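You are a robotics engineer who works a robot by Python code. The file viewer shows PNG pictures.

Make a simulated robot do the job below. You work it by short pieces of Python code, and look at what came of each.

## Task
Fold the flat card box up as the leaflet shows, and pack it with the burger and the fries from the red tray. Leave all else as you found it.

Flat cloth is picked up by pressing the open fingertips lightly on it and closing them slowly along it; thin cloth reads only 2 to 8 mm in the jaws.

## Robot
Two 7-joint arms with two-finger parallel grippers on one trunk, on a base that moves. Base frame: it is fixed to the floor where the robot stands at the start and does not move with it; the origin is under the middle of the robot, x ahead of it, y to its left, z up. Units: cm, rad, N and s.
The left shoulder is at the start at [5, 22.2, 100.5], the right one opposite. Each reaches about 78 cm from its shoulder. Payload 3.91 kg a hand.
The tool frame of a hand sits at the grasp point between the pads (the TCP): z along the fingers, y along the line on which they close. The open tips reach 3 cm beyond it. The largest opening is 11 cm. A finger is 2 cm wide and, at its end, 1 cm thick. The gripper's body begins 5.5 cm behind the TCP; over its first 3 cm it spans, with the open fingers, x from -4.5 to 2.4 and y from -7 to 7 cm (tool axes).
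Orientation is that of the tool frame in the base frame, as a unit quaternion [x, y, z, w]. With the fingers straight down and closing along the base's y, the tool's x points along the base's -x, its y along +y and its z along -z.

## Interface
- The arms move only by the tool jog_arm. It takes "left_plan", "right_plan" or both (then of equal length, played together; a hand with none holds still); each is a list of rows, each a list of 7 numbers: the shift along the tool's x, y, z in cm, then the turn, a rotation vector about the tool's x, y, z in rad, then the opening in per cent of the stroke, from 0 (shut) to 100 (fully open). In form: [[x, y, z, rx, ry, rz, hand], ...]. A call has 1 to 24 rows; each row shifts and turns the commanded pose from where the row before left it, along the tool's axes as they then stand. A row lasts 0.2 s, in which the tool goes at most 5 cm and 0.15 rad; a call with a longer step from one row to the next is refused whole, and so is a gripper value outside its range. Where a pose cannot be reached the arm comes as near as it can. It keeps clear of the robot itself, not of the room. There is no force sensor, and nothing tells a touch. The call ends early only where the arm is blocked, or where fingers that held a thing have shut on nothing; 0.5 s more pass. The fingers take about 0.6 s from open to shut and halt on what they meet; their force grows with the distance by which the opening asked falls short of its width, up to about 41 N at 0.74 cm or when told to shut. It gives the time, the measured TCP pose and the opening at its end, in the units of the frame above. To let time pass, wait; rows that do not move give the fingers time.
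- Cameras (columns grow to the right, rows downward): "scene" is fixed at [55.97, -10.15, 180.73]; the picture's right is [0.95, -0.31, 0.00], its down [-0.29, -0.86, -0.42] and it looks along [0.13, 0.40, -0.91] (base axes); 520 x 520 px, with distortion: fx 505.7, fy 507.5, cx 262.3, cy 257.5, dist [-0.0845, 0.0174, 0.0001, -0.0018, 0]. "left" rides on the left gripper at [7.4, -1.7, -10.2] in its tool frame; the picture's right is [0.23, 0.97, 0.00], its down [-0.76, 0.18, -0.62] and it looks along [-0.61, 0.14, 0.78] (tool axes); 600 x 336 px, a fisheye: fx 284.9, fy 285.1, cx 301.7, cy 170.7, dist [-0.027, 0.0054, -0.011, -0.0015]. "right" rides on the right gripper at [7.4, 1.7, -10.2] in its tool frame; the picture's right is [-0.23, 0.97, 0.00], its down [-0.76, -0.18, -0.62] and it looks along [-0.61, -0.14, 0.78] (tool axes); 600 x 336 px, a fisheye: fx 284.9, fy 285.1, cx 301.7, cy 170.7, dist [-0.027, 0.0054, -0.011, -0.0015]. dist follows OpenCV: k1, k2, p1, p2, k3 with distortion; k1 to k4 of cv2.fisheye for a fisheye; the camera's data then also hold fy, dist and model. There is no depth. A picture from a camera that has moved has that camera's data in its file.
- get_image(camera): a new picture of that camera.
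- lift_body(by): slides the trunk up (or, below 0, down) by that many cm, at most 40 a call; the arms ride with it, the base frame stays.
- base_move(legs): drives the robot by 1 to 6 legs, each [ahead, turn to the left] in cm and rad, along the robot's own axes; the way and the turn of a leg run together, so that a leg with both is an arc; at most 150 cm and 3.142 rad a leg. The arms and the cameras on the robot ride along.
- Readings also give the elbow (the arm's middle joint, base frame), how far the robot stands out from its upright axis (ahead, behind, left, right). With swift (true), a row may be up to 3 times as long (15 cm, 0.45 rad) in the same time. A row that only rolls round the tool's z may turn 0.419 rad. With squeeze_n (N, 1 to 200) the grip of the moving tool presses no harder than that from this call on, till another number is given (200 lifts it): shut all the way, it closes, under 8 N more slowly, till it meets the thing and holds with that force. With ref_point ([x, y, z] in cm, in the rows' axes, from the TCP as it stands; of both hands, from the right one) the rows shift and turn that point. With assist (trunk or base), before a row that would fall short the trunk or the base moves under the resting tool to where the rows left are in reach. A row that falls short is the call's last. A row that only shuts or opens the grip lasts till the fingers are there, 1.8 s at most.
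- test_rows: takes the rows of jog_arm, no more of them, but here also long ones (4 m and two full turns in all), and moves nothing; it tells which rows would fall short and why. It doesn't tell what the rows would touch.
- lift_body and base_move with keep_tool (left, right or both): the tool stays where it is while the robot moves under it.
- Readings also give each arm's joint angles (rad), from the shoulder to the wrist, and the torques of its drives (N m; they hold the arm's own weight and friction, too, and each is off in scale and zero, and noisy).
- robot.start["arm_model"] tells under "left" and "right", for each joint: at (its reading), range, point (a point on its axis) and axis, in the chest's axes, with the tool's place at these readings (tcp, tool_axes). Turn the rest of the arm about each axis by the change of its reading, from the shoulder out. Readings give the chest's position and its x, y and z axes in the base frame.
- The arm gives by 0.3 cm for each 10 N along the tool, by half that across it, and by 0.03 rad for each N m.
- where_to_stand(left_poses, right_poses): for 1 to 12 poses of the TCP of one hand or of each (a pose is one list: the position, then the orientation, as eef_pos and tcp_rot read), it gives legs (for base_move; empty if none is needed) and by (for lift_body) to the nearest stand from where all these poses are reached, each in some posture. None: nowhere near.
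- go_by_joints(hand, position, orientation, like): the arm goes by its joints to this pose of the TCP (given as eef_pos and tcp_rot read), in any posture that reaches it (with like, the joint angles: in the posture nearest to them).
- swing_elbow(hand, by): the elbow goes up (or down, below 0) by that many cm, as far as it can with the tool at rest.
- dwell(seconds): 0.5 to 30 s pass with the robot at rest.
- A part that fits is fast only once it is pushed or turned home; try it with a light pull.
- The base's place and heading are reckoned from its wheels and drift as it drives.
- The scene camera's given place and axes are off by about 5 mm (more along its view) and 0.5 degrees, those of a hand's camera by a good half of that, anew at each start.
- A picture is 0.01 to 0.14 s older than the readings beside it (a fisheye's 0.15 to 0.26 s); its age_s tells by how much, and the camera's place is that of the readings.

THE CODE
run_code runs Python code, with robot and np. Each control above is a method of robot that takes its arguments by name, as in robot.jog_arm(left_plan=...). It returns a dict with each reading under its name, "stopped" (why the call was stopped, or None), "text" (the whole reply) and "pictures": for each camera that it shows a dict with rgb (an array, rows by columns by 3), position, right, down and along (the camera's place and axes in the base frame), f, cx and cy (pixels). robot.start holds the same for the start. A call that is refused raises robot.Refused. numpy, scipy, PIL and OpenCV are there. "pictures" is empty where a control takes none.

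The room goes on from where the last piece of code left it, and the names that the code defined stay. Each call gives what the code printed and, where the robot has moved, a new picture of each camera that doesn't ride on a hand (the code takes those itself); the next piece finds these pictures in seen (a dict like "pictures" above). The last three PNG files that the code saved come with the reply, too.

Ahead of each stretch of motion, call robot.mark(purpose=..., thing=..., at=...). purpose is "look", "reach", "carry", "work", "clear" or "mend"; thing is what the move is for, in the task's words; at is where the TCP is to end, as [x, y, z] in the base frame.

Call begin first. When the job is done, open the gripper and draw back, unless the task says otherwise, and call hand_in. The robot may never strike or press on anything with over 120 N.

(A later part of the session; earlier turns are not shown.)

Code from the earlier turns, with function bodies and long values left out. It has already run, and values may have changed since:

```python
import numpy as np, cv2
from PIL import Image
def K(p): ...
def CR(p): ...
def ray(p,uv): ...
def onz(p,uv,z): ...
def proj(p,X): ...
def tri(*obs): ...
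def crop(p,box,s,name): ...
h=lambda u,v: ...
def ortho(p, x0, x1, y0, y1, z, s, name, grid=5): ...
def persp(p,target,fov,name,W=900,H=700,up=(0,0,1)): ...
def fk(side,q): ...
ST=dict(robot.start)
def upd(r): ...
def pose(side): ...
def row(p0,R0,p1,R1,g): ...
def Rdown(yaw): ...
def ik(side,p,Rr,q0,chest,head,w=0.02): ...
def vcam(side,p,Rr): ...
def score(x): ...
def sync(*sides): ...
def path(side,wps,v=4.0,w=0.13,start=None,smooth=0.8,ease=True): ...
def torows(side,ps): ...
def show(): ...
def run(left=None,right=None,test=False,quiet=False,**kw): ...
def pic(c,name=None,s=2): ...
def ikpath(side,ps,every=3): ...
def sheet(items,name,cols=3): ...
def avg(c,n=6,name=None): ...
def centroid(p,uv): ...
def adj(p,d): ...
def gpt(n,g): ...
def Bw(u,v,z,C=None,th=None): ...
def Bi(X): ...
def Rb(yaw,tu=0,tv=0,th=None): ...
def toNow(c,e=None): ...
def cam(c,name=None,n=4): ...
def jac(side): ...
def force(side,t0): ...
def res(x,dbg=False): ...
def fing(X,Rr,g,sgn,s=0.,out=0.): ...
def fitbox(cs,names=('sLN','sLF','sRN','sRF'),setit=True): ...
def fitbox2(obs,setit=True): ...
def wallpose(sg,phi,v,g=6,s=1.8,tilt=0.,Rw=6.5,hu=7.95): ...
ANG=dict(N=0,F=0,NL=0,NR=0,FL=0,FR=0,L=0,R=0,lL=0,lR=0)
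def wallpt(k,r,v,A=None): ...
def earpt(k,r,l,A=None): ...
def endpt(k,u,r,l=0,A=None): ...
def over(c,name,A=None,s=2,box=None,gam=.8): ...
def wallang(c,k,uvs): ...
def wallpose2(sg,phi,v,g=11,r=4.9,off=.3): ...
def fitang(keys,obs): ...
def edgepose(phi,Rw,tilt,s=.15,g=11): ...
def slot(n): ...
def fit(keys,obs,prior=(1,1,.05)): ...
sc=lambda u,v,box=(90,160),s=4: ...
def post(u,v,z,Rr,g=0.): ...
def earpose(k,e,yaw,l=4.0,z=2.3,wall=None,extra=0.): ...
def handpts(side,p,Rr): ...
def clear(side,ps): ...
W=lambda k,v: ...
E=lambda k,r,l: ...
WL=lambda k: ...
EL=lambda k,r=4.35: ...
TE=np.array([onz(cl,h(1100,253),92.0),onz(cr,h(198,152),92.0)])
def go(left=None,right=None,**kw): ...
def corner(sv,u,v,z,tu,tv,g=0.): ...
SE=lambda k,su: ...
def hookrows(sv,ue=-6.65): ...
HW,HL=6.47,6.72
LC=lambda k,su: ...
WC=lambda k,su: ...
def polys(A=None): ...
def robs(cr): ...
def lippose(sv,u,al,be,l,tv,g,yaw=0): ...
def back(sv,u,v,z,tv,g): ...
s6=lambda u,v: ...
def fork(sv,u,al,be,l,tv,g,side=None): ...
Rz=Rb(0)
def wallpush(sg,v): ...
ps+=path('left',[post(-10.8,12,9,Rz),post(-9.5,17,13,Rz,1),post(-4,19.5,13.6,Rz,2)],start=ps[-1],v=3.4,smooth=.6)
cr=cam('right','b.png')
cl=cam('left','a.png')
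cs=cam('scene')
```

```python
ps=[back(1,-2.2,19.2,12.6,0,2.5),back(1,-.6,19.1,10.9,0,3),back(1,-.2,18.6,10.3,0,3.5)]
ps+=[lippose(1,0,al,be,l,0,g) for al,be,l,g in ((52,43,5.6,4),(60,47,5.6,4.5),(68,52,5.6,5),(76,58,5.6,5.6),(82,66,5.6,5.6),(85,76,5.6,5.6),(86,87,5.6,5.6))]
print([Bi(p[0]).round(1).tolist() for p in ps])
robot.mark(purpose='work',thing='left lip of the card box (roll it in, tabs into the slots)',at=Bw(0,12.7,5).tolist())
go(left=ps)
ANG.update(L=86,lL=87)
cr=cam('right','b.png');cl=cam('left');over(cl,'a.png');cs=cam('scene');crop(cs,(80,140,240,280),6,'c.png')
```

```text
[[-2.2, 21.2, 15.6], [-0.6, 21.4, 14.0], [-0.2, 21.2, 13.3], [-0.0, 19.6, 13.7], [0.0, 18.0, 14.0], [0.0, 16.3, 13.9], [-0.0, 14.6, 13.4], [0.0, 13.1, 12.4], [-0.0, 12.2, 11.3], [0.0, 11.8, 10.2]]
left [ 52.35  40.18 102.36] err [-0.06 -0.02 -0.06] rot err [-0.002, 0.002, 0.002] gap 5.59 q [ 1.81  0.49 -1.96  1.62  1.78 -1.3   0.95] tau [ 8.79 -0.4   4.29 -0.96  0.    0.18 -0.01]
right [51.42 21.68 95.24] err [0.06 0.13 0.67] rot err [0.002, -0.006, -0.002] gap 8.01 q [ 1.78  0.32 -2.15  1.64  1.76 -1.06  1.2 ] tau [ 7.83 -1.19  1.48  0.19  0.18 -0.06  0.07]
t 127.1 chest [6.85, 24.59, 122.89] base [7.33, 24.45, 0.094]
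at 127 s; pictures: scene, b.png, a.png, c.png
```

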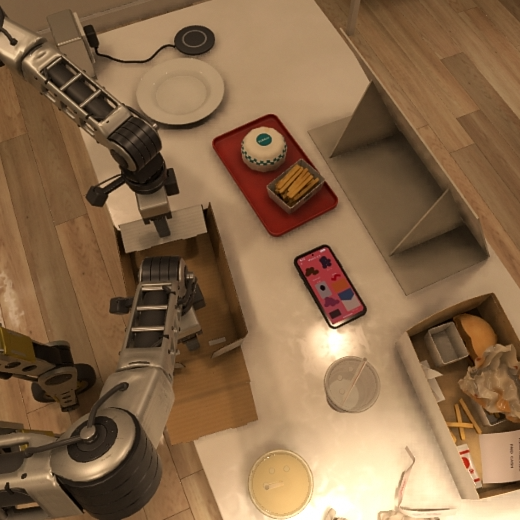

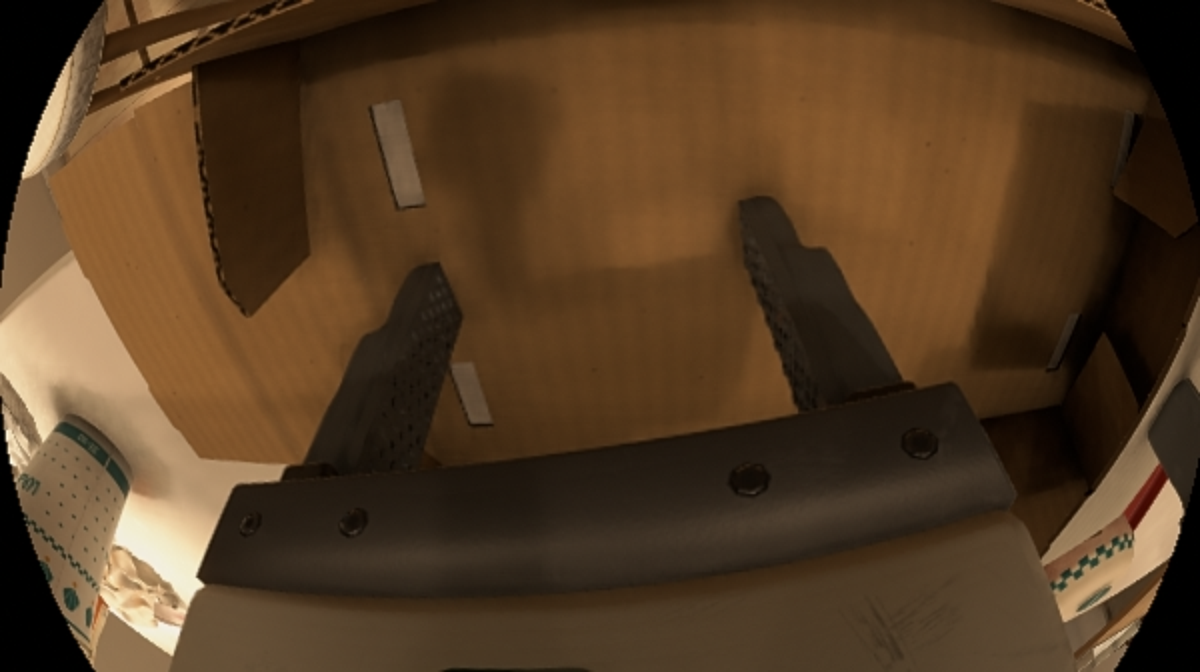

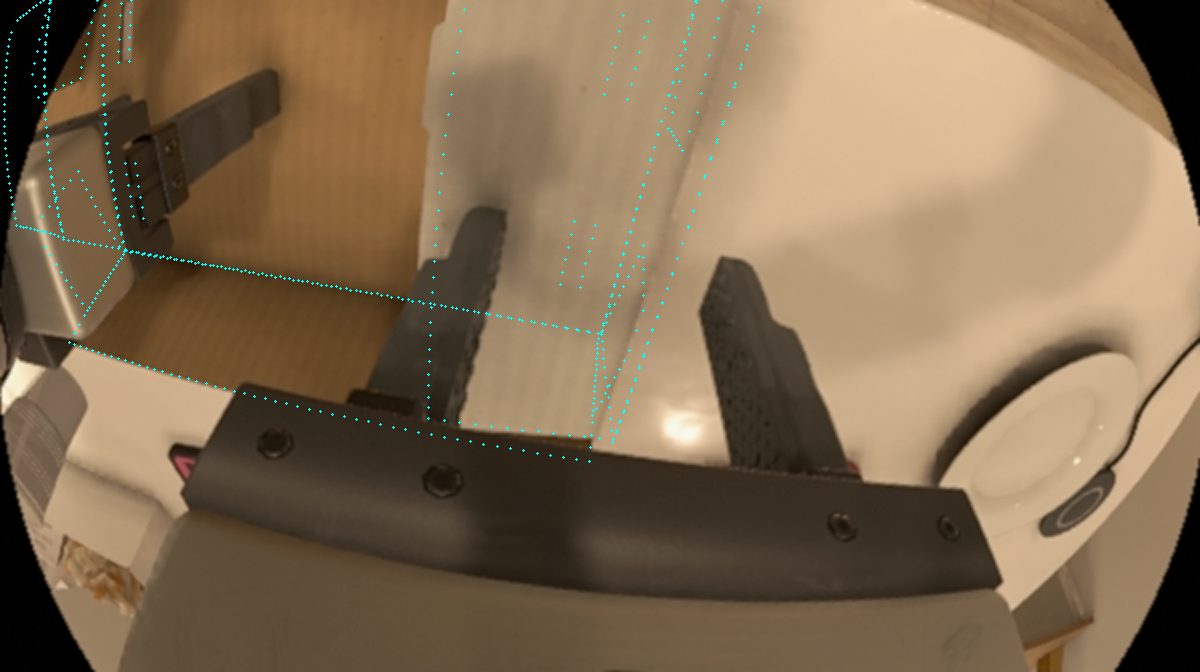

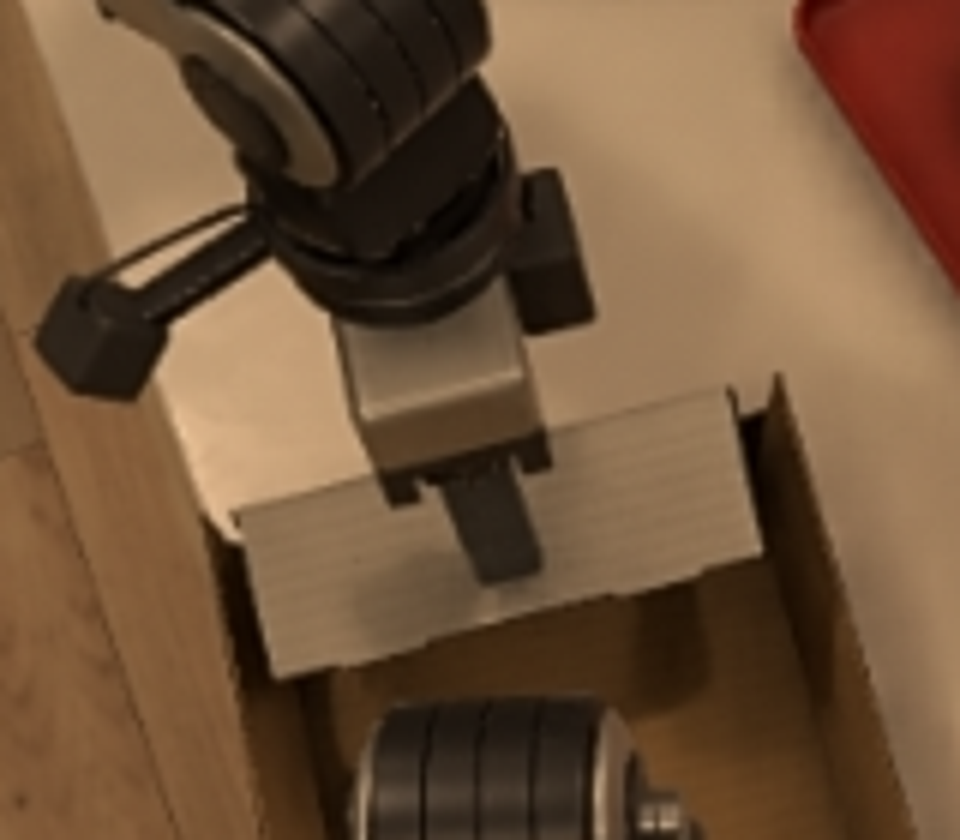

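```python
def pinch(sv,u,al,be,l,vout):
    """inboard pad's tip edge on the lip's white face; outboard pad at vout"""
    k='L' if sv>0 else 'R';A={k:al,'l'+k:be};X=endpt(k,u,HW,l,A);c=np.radians(al+be)
    X=X+.12*np.array([0,sv*np.sin(c),-np.cos(c)]);g=vout-sv*X[1];Rr=Rb(0)
    return (Bw(*X)-Rr.apply([0,-sv*g/2,3.0]),Rr,g/11*100)
ps=[pinch(1,0,*x) for x in ((87,93,4.3,14.7),(84,108,4.3,14.7),(83,123,4.3,14.6),(83,136,4.35,14.45),(83,146,4.4,14.3))]
print([(Bi(p[0]).round(1).tolist(),round(p[2]*.11,1)) for p in ps])
go(left=ps,squeeze_n=12)
ANG.update(L=83,lL=146)
cr=cam('right');over(cr,'b.png',s=3,box=(380,0,600,336),gam=.6);cl=cam('left');over(cl,'a.png');cs=cam('scene');crop(cs,(80,140,240,280),6,'c.png')
```

```text
[([-0.0, 12.0, 9.5], np.float64(5.4)), ([0.0, 12.2, 8.6], np.float64(5.0)), ([0.0, 12.4, 7.6], np.float64(4.5)), ([-0.0, 12.5, 6.7], np.float64(3.9)), ([-0.0, 12.7, 6.1], np.float64(3.2))]
left [52.41 41.18 98.25] err [-0.02  0.06 -0.06] rot err [-0.002, 0.0, 0.002] gap 3.57 q [ 1.74  0.51 -1.98  1.61  1.71 -1.24  0.94] tau [ 9.25 -0.48  3.88 -0.38  0.02 -0.26  0.06]
right [51.42 21.68 95.24] err [0.06 0.13 0.67] rot err [0.002, -0.004, -0.0] gap 8.01 q [ 1.78  0.32 -2.15  1.64  1.76 -1.06  1.2 ] tau [ 8.34 -0.69  1.49  0.29  0.16 -0.1   0.08]
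t 128.8 chest [6.86, 24.59, 122.89] base [7.33, 24.45, 0.094]
at 129 s; pictures: scene, b.png, a.png, c.png
```

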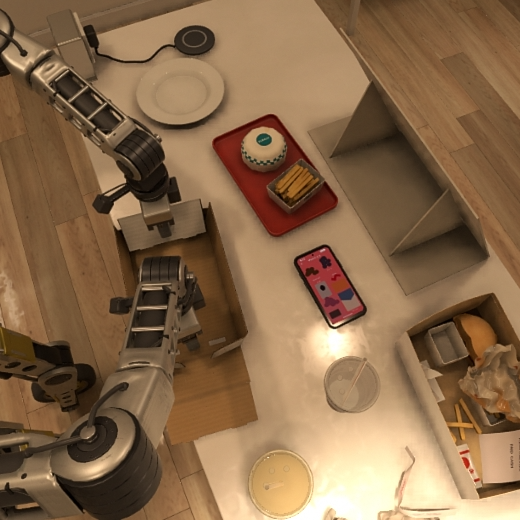

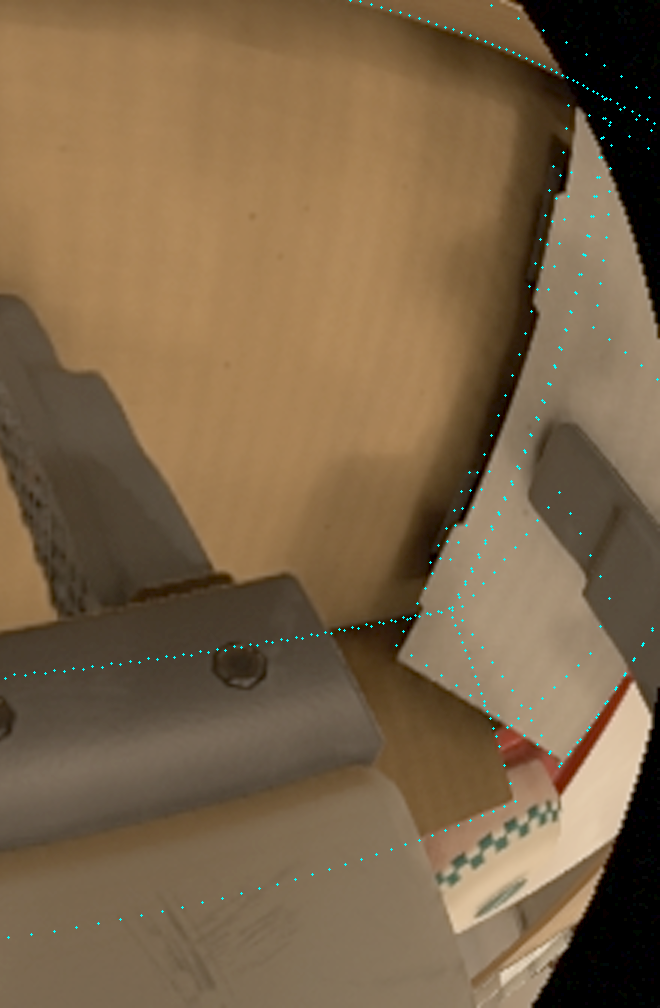

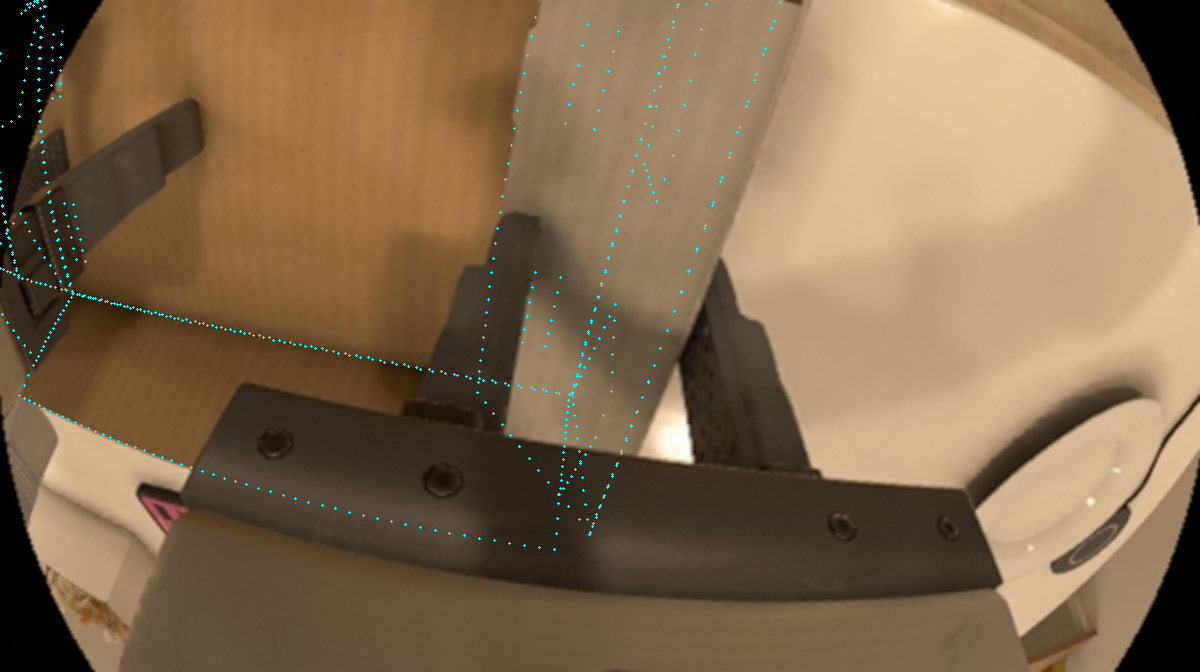

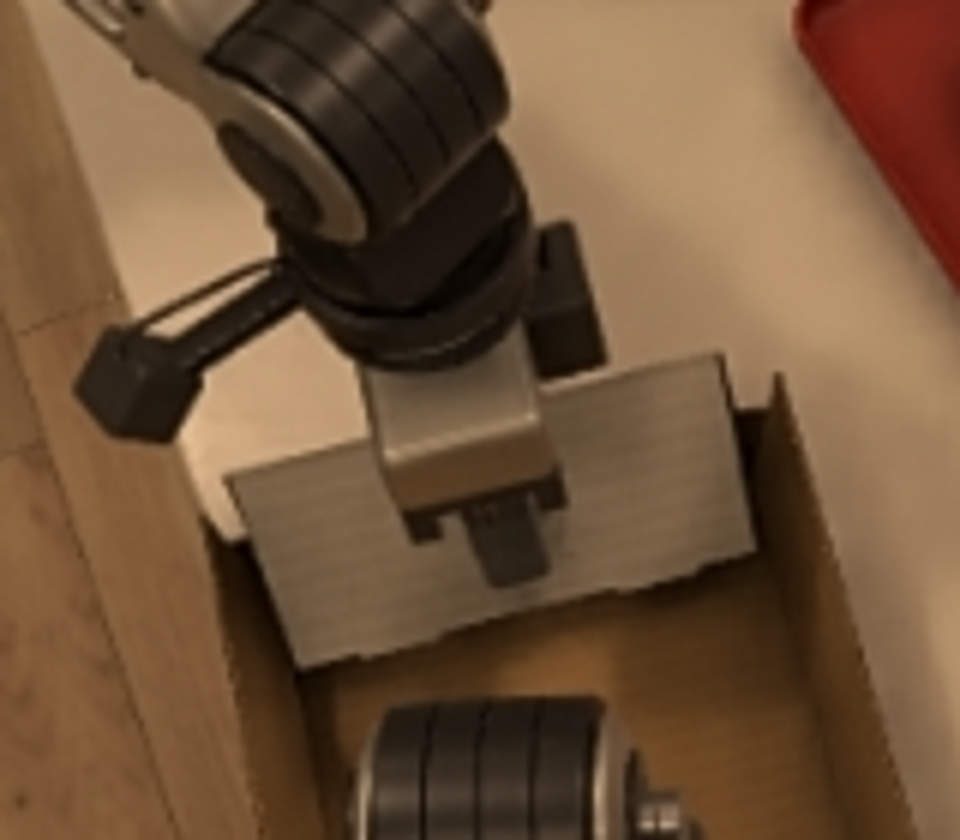

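```python
ps=[pinch(1,0,*x) for x in ((84,153,4.45,14.1),(86,159,4.5,13.85),(88,162,4.5,13.6),(90,163.5,4.5,13.38),(90,163.5,4.5,13.38))]
print([(Bi(p[0]).round(2).tolist(),round(p[2]*.11,2)) for p in ps])
go(left=ps,squeeze_n=15)
ANG.update(L=90,lL=163.5)
cr=cam('right');im=cr['rgb'][:,380:];Image.fromarray((255*(im/255)**.6).astype(np.uint8)).resize((880,1344),Image.BICUBIC).save('b.png');cl=cam('left');over(cl,'a.png');cs=cam('scene');crop(cs,(80,140,240,280),6,'c.png')
```

```text
[([-0.0, 12.75, 5.7], np.float64(2.7)), ([0.0, 12.77, 5.36], np.float64(2.16)), ([0.0, 12.71, 5.21], np.float64(1.78)), ([0.0, 12.62, 5.12], np.float64(1.52)), ([0.0, 12.62, 5.12], np.float64(1.52))]
left [52.55 41.23 97.18] err [ 0.12  0.17 -0.14] rot err [-0.004, 0.002, 0.0] gap 1.58 q [ 1.73  0.5  -2.01  1.6   1.71 -1.21  0.94] tau [ 8.42 -1.5   4.25  0.65  0.33  0.57  0.12]
right [51.41 21.68 95.24] err [0.05 0.13 0.67] rot err [0.002, -0.004, -0.0] gap 8.05 q [ 1.78  0.32 -2.15  1.64  1.76 -1.06  1.2 ] tau [ 8.12 -1.48  1.56  0.19  0.16 -0.02  0.06]
t 130.3 chest [6.86, 24.61, 122.88] base [7.33, 24.45, 0.094]
at 130 s; pictures: scene, b.png, a.png, c.png
```

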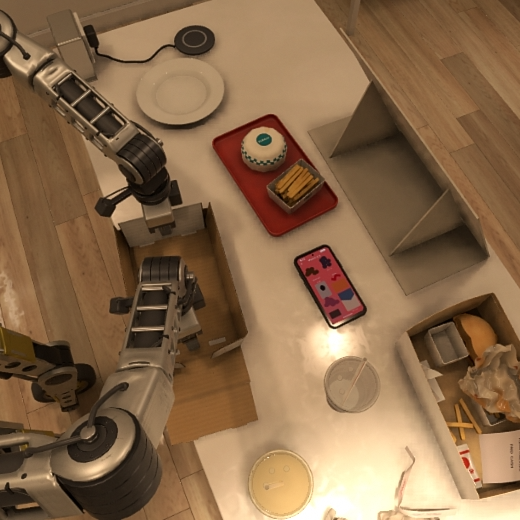

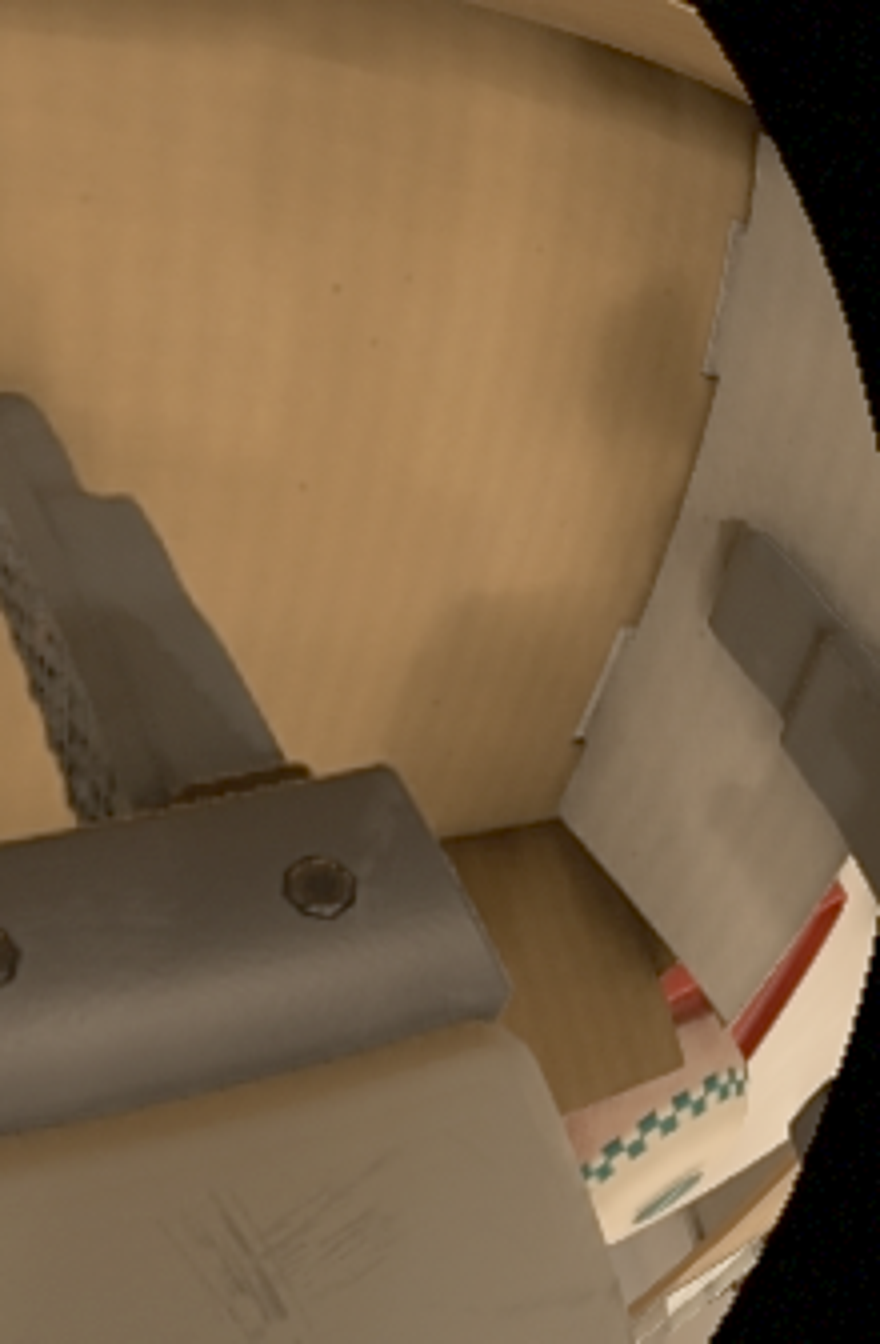

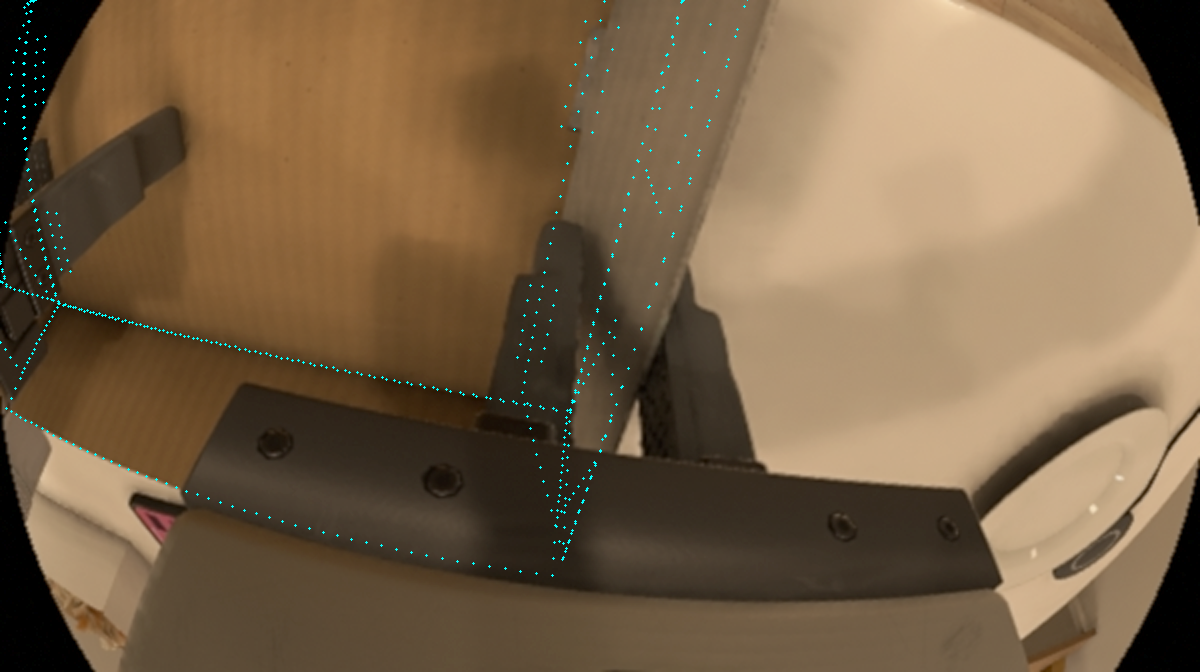

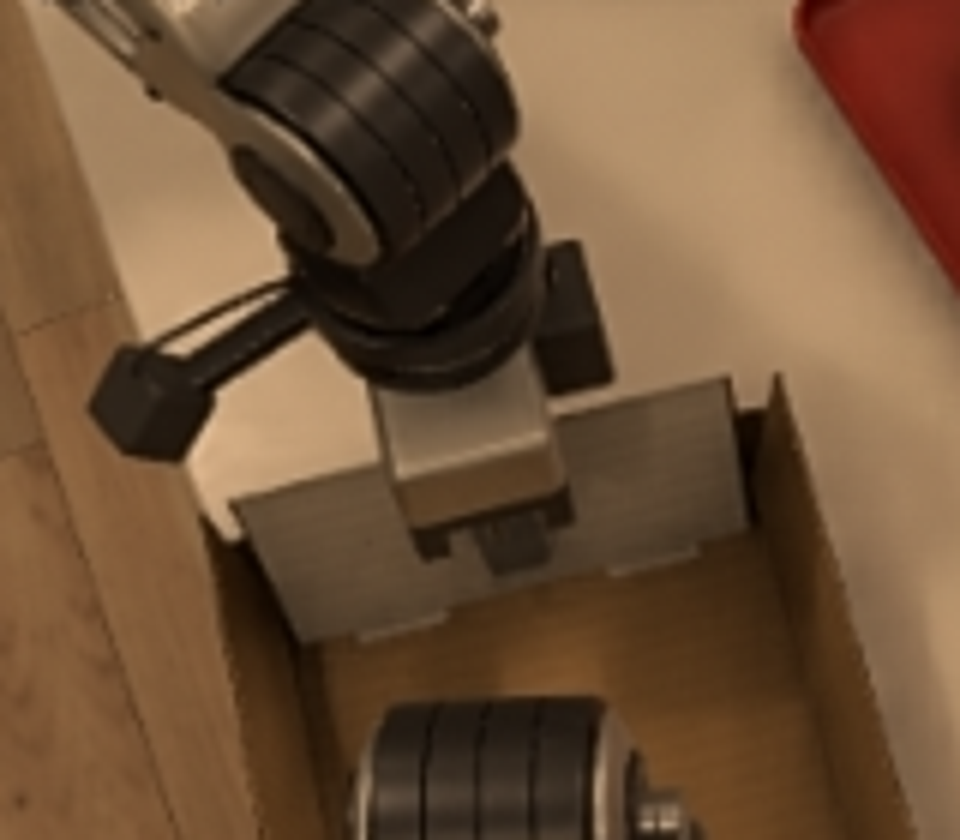

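```python
def jaws(sv,u,vin,vout,z): return (Bw(u,sv*(vin+vout)/2,z+3.0),Rb(0),(vout-vin)/11*100)
ps=[jaws(1,0,11.75,13.2,1.95),jaws(1,0,11.75,13.2,1.9)]
go(left=ps);print(force('left',np.array([9.0,-.5,4.1,-.4,0,0,0])));c1=cam('right')
ps=[jaws(1,0,11.4,13.3,2.0),jaws(1,0,11.0,13.5,2.1),jaws(1,0,10.6,13.9,2.1),jaws(1,0,10.3,14.4,2.1)]
go(left=ps)
cr=cam('right');cl=cam('left');over(cl,'a.png');cs=cam('scene');crop(cs,(80,140,240,280),6,'c.png')
def gam(c,g=.6): d=dict(c);d['rgb']=(255*(c['rgb']/255)**g).astype(np.uint8);return d
sheet([(gam(c1),(470,20,600,300),4),(gam(cr),(470,20,600,300),4)],'b.png',2)
```

```text
left [52.55 41.24 97.17] err [0.12 0.32 0.07] rot err [-0.006, 0.0, 0.0] gap 1.58 q [ 1.73  0.49 -2.01  1.6   1.71 -1.21  0.94] tau [ 7.09 -4.54  4.28  1.26  0.82  1.18  0.06]
right [51.41 21.68 95.24] err [0.05 0.13 0.67] rot err [0.002, -0.006, -0.0] gap 8.05 q [ 1.78  0.32 -2.15  1.64  1.76 -1.06  1.2 ] tau [ 8.05 -1.63  1.79  0.35  0.25  0.05  0.07]
t 131.0 chest [6.82, 24.64, 122.88] base [7.33, 24.45, 0.094]
[ 0.33 -8.7  -5.37]
left [52.49 40.74 97.14] err [ 0.07 -0.05 -0.16] rot err [-0.002, 0.002, 0.002] gap 4.15 q [ 1.72  0.48 -2.01  1.59  1.71 -1.21  0.94] tau [ 8.85  0.39  4.17 -1.    0.    0.06 -0.05]
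right [51.41 21.68 95.24] err [0.05 0.13 0.67] rot err [0.002, -0.006, -0.002] gap 8.05 q [ 1.78  0.32 -2.15  1.64  1.76 -1.06  1.2 ] tau [ 8.19 -0.76  1.51  0.28  0.16 -0.04  0.03]
t 132.2 chest [6.96, 24.5, 122.77] base [7.33, 24.44, 0.094]
at 132 s; pictures: scene, a.png, c.png, b.png
```

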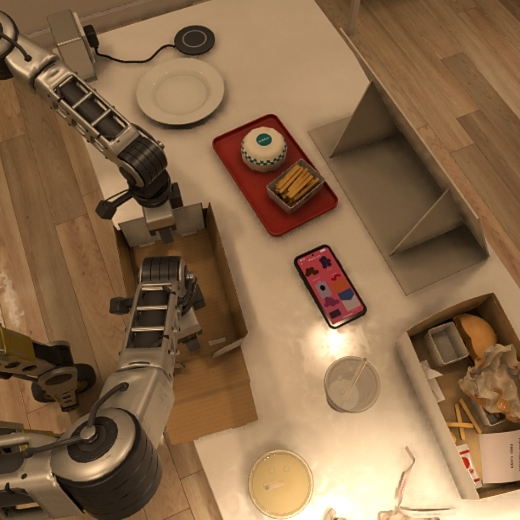

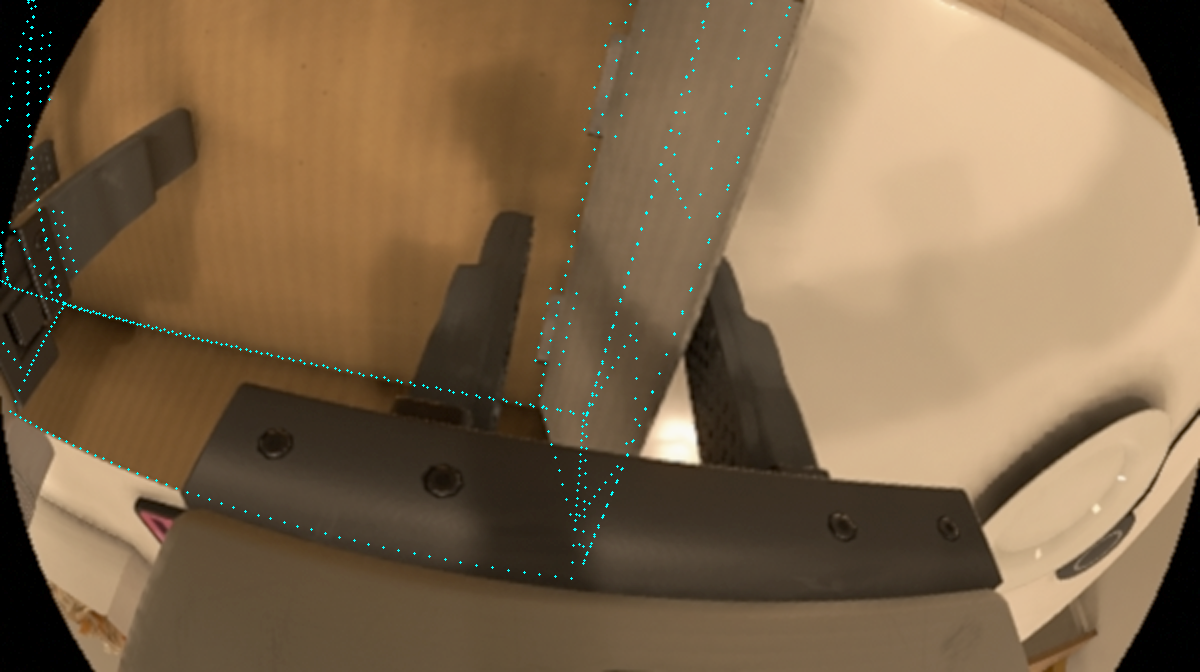

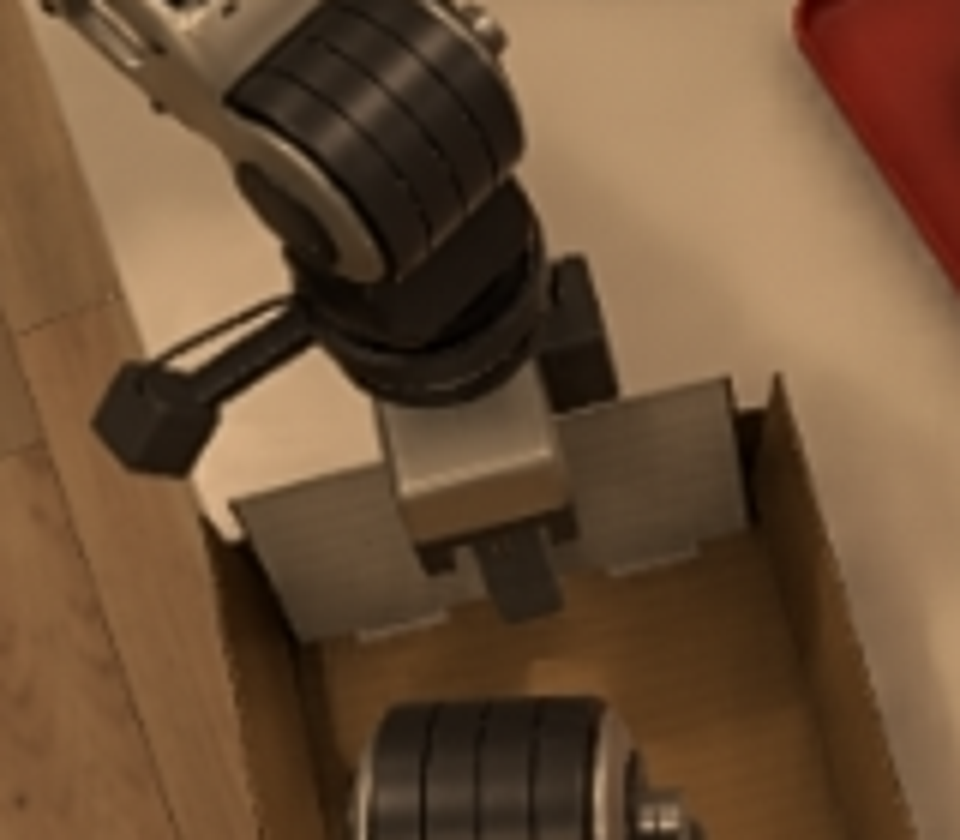

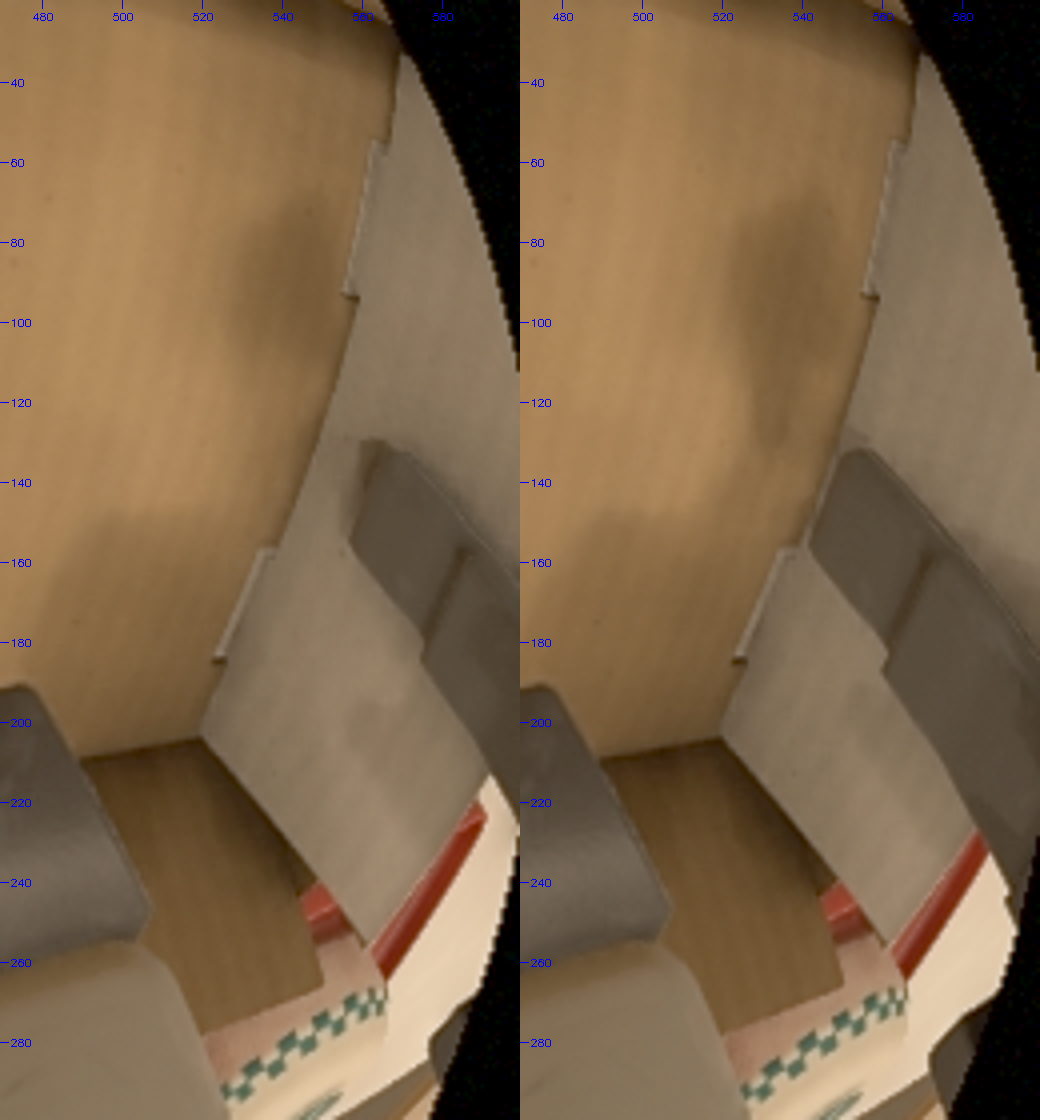

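```python
print('table edge',Bi(TE))
def ocorner(sv,u,v,z,tu,tv,g):
    """outboard pad's leading tip corner at box point"""
    Rr=Rb(0,tu,-sv*tv);return (Bw(u,sv*v,z)-Rr.apply([-1,sv*g/2,3.0]),Rr,g/11*100)
pl=path('left',[post(0,12.3,7.6,Rb(0),5),post(0,7.2,7.6,Rb(0),5.5),post(0,6.7,.4,Rb(0),5.5)],v=2.6,smooth=.5)+[post(0,6.7,z,Rb(0),5.5) for z in (-.2,-.65)]
b=Bi(pose('right')[0])
pr=path('right',[post(b[0],b[1]-.3,6.3,Rb(5),7.5),ocorner(-1,-4,20,5.6,11,14,6.5),ocorner(-1,-8.7,24.6,1.3,24,30,6.5)],v=3,smooth=.5)
print(len(pl),len(pr));clear('right',pr);print([Bi(p[0]).round(1).tolist() for p in pr])
robot.mark(purpose='reach',thing='right end wall of the card box (left hand holds the floor)',at=pr[-1][0].tolist())
go(left=pl,right=pr,squeeze_n=200)
ANG.update(L=88,lL=163)
cr=cam('right');over(cr,'a.png');cl=cam('left');over(cl,'b.png');cs=cam('scene');print(ST['right_elbow'])
```

```text
table edge [[-10.83  25.99  -0.2 ]
 [ -3.64 -27.69  -0.2 ]]
11 11
{'clear': 17.0, 'cstraw': 20.4, 'yellow': 10.5, 'ystraw': 12.3}
[[-0.7, -6.9, 3.5], [-0.7, -7.0, 6.0], [-0.8, -7.3, 8.7], [-1.8, -9.3, 9.3], [-3.0, -12.0, 9.2], [-4.3, -14.6, 9.1], [-5.6, -17.2, 8.9], [-7.3, -19.2, 7.8], [-9.1, -21.0, 6.5], [-10.7, -22.6, 5.3], [-11.3, -23.3, 4.8]]
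left [52.31 35.11 95.16] err [-0.01 -0.03  0.56] rot err [0.0, 0.0, -0.002] gap 5.43 q [ 1.67  0.32 -2.01  1.53  1.69 -1.18  1.05] tau [ 5.89 -1.15  1.99 -0.59 -0.19  0.71  0.04]
right [40.3   5.38 96.87] err [-0.16  0.01 -0.08] rot err [0.0, -0.001, -0.002] gap 6.51 q [ 1.69  1.56 -2.21  2.45  1.03 -0.59  1.03] tau [ 4.89 -2.27  3.49  2.    0.06  0.48  0.14]
t 135.0 chest [6.72, 24.41, 123.0] base [7.33, 24.45, 0.094]
[18.57, -26.83, 121.73]
at 135 s; pictures: scene, a.png, b.png
```

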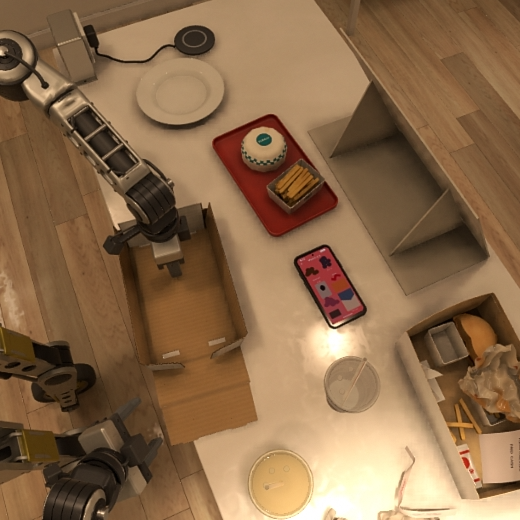

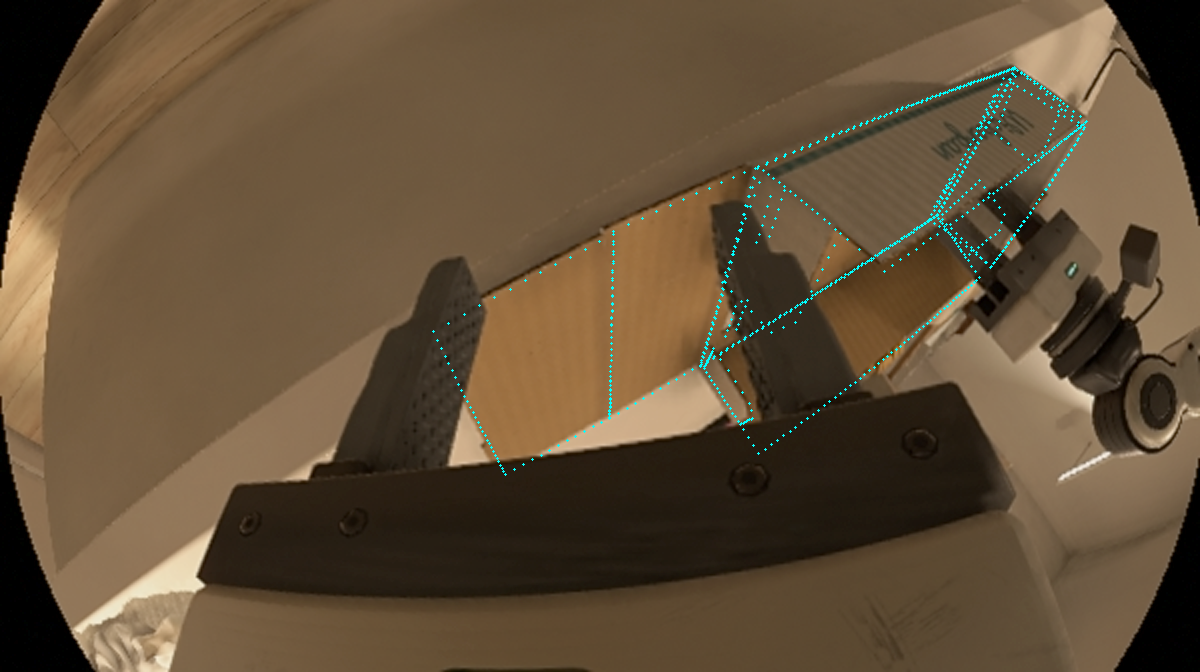

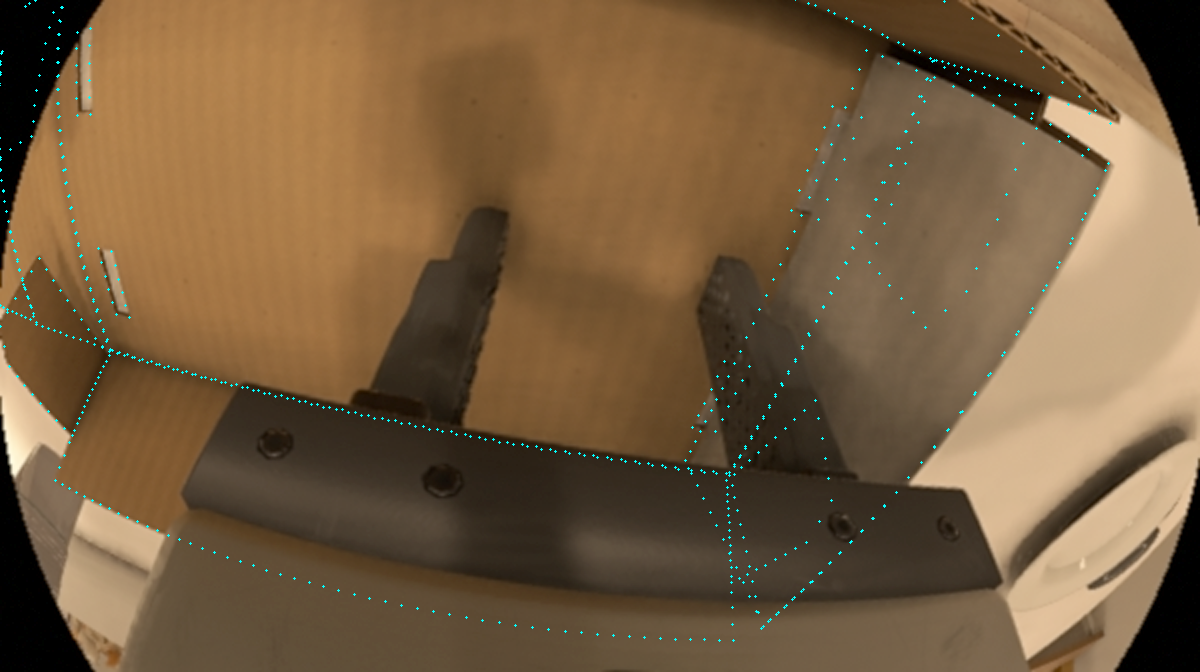

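```python
ue=-6.5
a=[(-7.9,24.0,-.2,24,30,6.5),(-7.1,23.4,-1.7,24,30,6.5),(ue-.1,23.0,-2.65,24,30,6.5)]
for ps_,g in ((-1,6.5),(5,6.0),(14,4.8),(24,3.6),(34,2.7),(44,2.2),(53,2.0)):
    a.append((ue,13.25+11.2*np.cos(np.radians(ps_))-1.42,11.2*np.sin(np.radians(ps_))-2.3,24,30,g))
pa=[ocorner(-1,*x) for x in a]
b=[(ue+.1,17.3,7.55,23,30,2),(-5.7,16.6,7.95,19,30,2),(-4.2,16.45,8.05,13,29,1.8),(-2.5,16.45,8.05,7,27,1.4)]
pb=[ocorner(-1,*x) for x in b]+[fork(-1,-2,66,2,2.3,23,.7,.4)]
pc=[fork(-1,-2,al,90+t-7-al,2.3,-t,.7,.1) for al,t in ((63,-16),(57,-9),(50,-2),(43,5),(37,12),(32,18),(29,24),(27,29),(27,29))]
clear('right',pa+pb+pc);run(right=pa+pb+pc,test=True);ikpath('right',pa+pb+pc,4)
robot.mark(purpose='work',thing='right end wall of the card box',at=pb[-1][0].tolist())
go(right=pa+pb[:2])
cr=cam('right','a.png');cl=cam('left','b.png')
```

```text
{'clear': 13.0, 'cstraw': 15.9, 'yellow': 7.7, 'ystraw': 8.0}
TEST 24 every row is in reach
0 [41.27  5.95 95.45] [ 1.59  1.48 -2.17  2.4   0.93 -0.55  1.14] e 0.0 m 0.11 elbow [ 20.86 -26.2  121.94]
4 [42.73  6.72 94.21] [ 1.51  1.4  -2.11  2.34  0.88 -0.52  1.21] e 0.0 m 0.17 elbow [ 23.23 -25.5  121.57]
8 [ 43.15   8.17 100.15] [ 1.66  1.42 -2.02  2.43  1.11 -0.69  1.15] e 0.0 m 0.08 elbow [ 22.88 -25.65 122.69]
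12 [ 46.04  11.44 103.01] [ 1.75  1.19 -1.92  2.26  1.51 -0.84  1.12] e 0.0 m 0.25 elbow [ 29.   -22.85 124.58]
16 [ 49.88  10.37 102.6 ] [ 1.82  0.88 -1.93  1.94  1.73 -1.21  1.11] e 0.0 m 0.57 elbow [ 35.67 -17.04 127.32]
20 [ 49.89  10.85 100.66] [ 1.84  0.54 -2.06  1.82  1.65 -1.49  1.33] e 0.0 m 0.51 elbow [ 40.69  -8.5  129.26]
23 [49.9  11.52 99.87] [ 1.84  0.37 -2.13  1.73  1.66 -1.58  1.38] e 0.0 m 0.42 elbow [ 42.15  -3.79 129.49]
left [52.56 34.99 95.21] err [ 0.24 -0.15  0.61] rot err [-0.0, -0.004, -0.008] gap 5.43 q [ 1.67  0.32 -2.01  1.52  1.69 -1.17  1.05] tau [ 5.54  0.27  1.34 -0.08 -0.3   0.2  -0.25]
right [ 44.23  11.3  103.01] err [-0.01 -0.05  0.26] rot err [0.008, -0.003, 0.0] gap 1.86 q [ 1.75  1.26 -1.96  2.39  1.29 -0.79  1.23] tau [ 6.93 -1.89  3.82  1.15 -0.05  0.67  0.06]
t 137.9 chest [6.79, 24.44, 123.07] base [7.33, 24.44, 0.094]
at 138 s; pictures: scene, a.png, b.png
```

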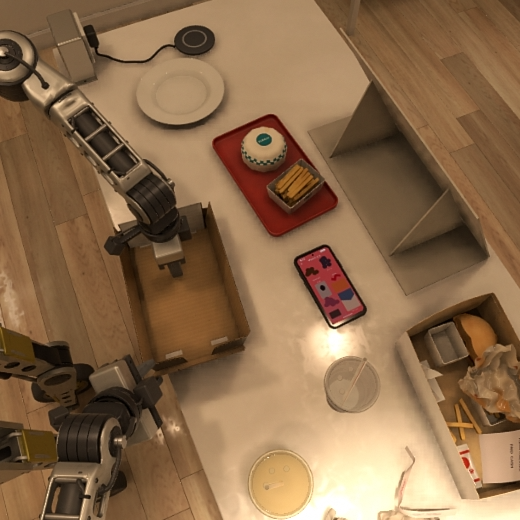

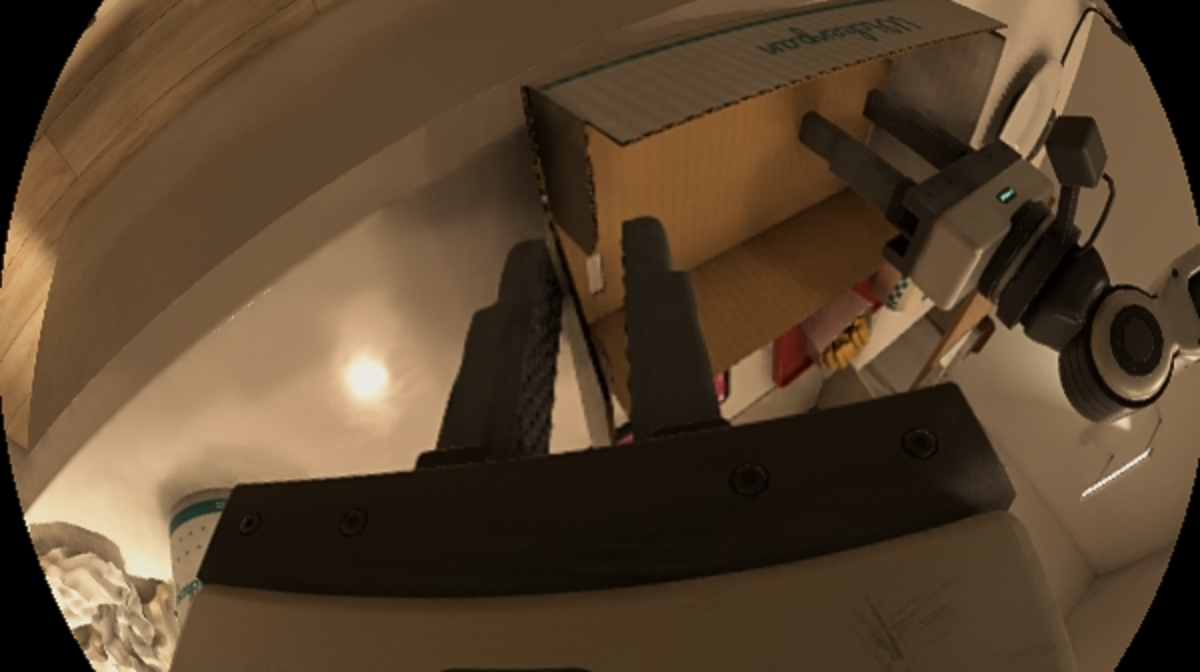

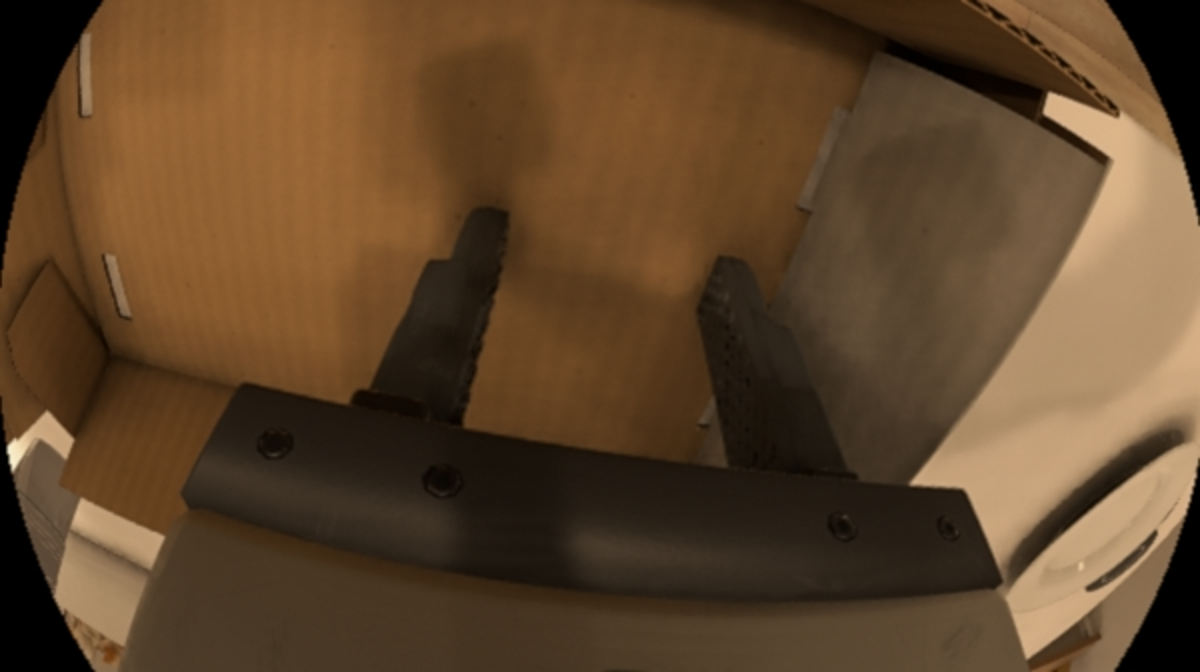

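```python
ANG.update(R=68,lR=2)
def lobs(cl): return [(cl,slot('sRN'),h(85,75)),(cl,slot('sRF'),h(117,287)),(cl,lambda A:(-2.65,10.97,0),h(797,208)),(cl,lambda A:(5.7,10.97,0),h(698,425))]
fit(['R','F','N'],lobs(cl)+[(cl,W('F',-1),h(59,485)),(cl,W('N',1),h(1119,114)),(cr,W('N',-1),h(624,144)),(cr,W('N',1),h(1007,26)),(cr,WC('R',-1),h(545,200)),(cr,lambda A:(-7.95,-13.25,-.07),h(523,87))])
b=[(-4.2,16.45,8.05,13,28,1.8),(-2.5,16.45,8.05,7,26,1.4)]
pb=[ocorner(-1,*x) for x in b]+[fork(-1,-2,66,2,2.3,22,.7,.4)]
pc=[fork(-1,-2,al,90+t-7-al,2.3,-t,.7,.1) for al,t in ((63,-16),(57,-9),(50,-2),(43,5),(37,12),(32,18),(29,24),(27,29),(27,29))]
pd=[fork(-1,-2,*x) for x in ((29,77,2.6,-22,1.2,.2),(31,66,3.6,-14,2,.4),(33,56,5.2,-7,2.6,.7),(35,48,7.2,-1,2.6,.9))]+[back(-1,-1.2,20.6,11.6,0,2.6)]
print([Bi(p[0]).round(1).tolist() for p in pb+pc+pd])
robot.mark(purpose='work',thing='right lip of the card box (break its crease in)',at=pc[-1][0].tolist())
go(right=pb+pc+pd)
cr=cam('right','a.png');cl=cam('left','b.png');cs=cam('scene');print(ST['right_elbow'])
```

```text
box [52.3  28.34] -0.0 {'R': (68.7, 0.7), 'F': (77.1, 1.4), 'N': (83.0, 0.9)} res [-0.3 -0.   0.2 -0.5 -0.2  0.7  0.4  1.1  0.2 -0.2 -0.3 -0.8 -0.1  1.9
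 -0.1  0.1 -0.2 -1.7  1.2 -0.2]
[[-5.9, -17.1, 10.8], [-3.9, -17.1, 10.9], [-2.0, -17.8, 10.7], [-2.0, -18.1, 10.5], [-2.0, -18.1, 10.4], [-2.0, -18.1, 10.1], [-2.0, -18.1, 9.6], [-2.0, -17.9, 9.0], [-2.0, -17.6, 8.5], [-2.0, -17.3, 8.0], [-2.0, -17.0, 7.7], [-2.0, -17.0, 7.7], [-2.0, -17.5, 8.4], [-2.0, -18.2, 9.8], [-2.0, -19.0, 11.7], [-2.0, -19.8, 13.8], [-1.2, -22.7, 14.6]]
left [52.64 34.86 95.24] err [ 0.32 -0.28  0.64] rot err [0.002, -0.008, -0.004] gap 5.42 q [ 1.67  0.32 -2.    1.52  1.69 -1.17  1.05] tau [ 4.86  0.65  0.8   0.29  0.06 -0.39 -0.18]
right [ 51.12   5.75 106.96] err [0.02 0.11 0.11] rot err [0.0, 0.0, -0.002] gap 2.6 q [ 1.98  0.89 -1.99  1.89  1.79 -1.41  1.02] tau [10.54 -3.45  4.23 -0.87 -0.02 -0.09  0.13]
t 141.9 chest [6.92, 24.47, 122.85] base [7.33, 24.45, 0.094]
[34.29, -17.4, 130.35]
at 142 s; pictures: scene, a.png, b.png
```

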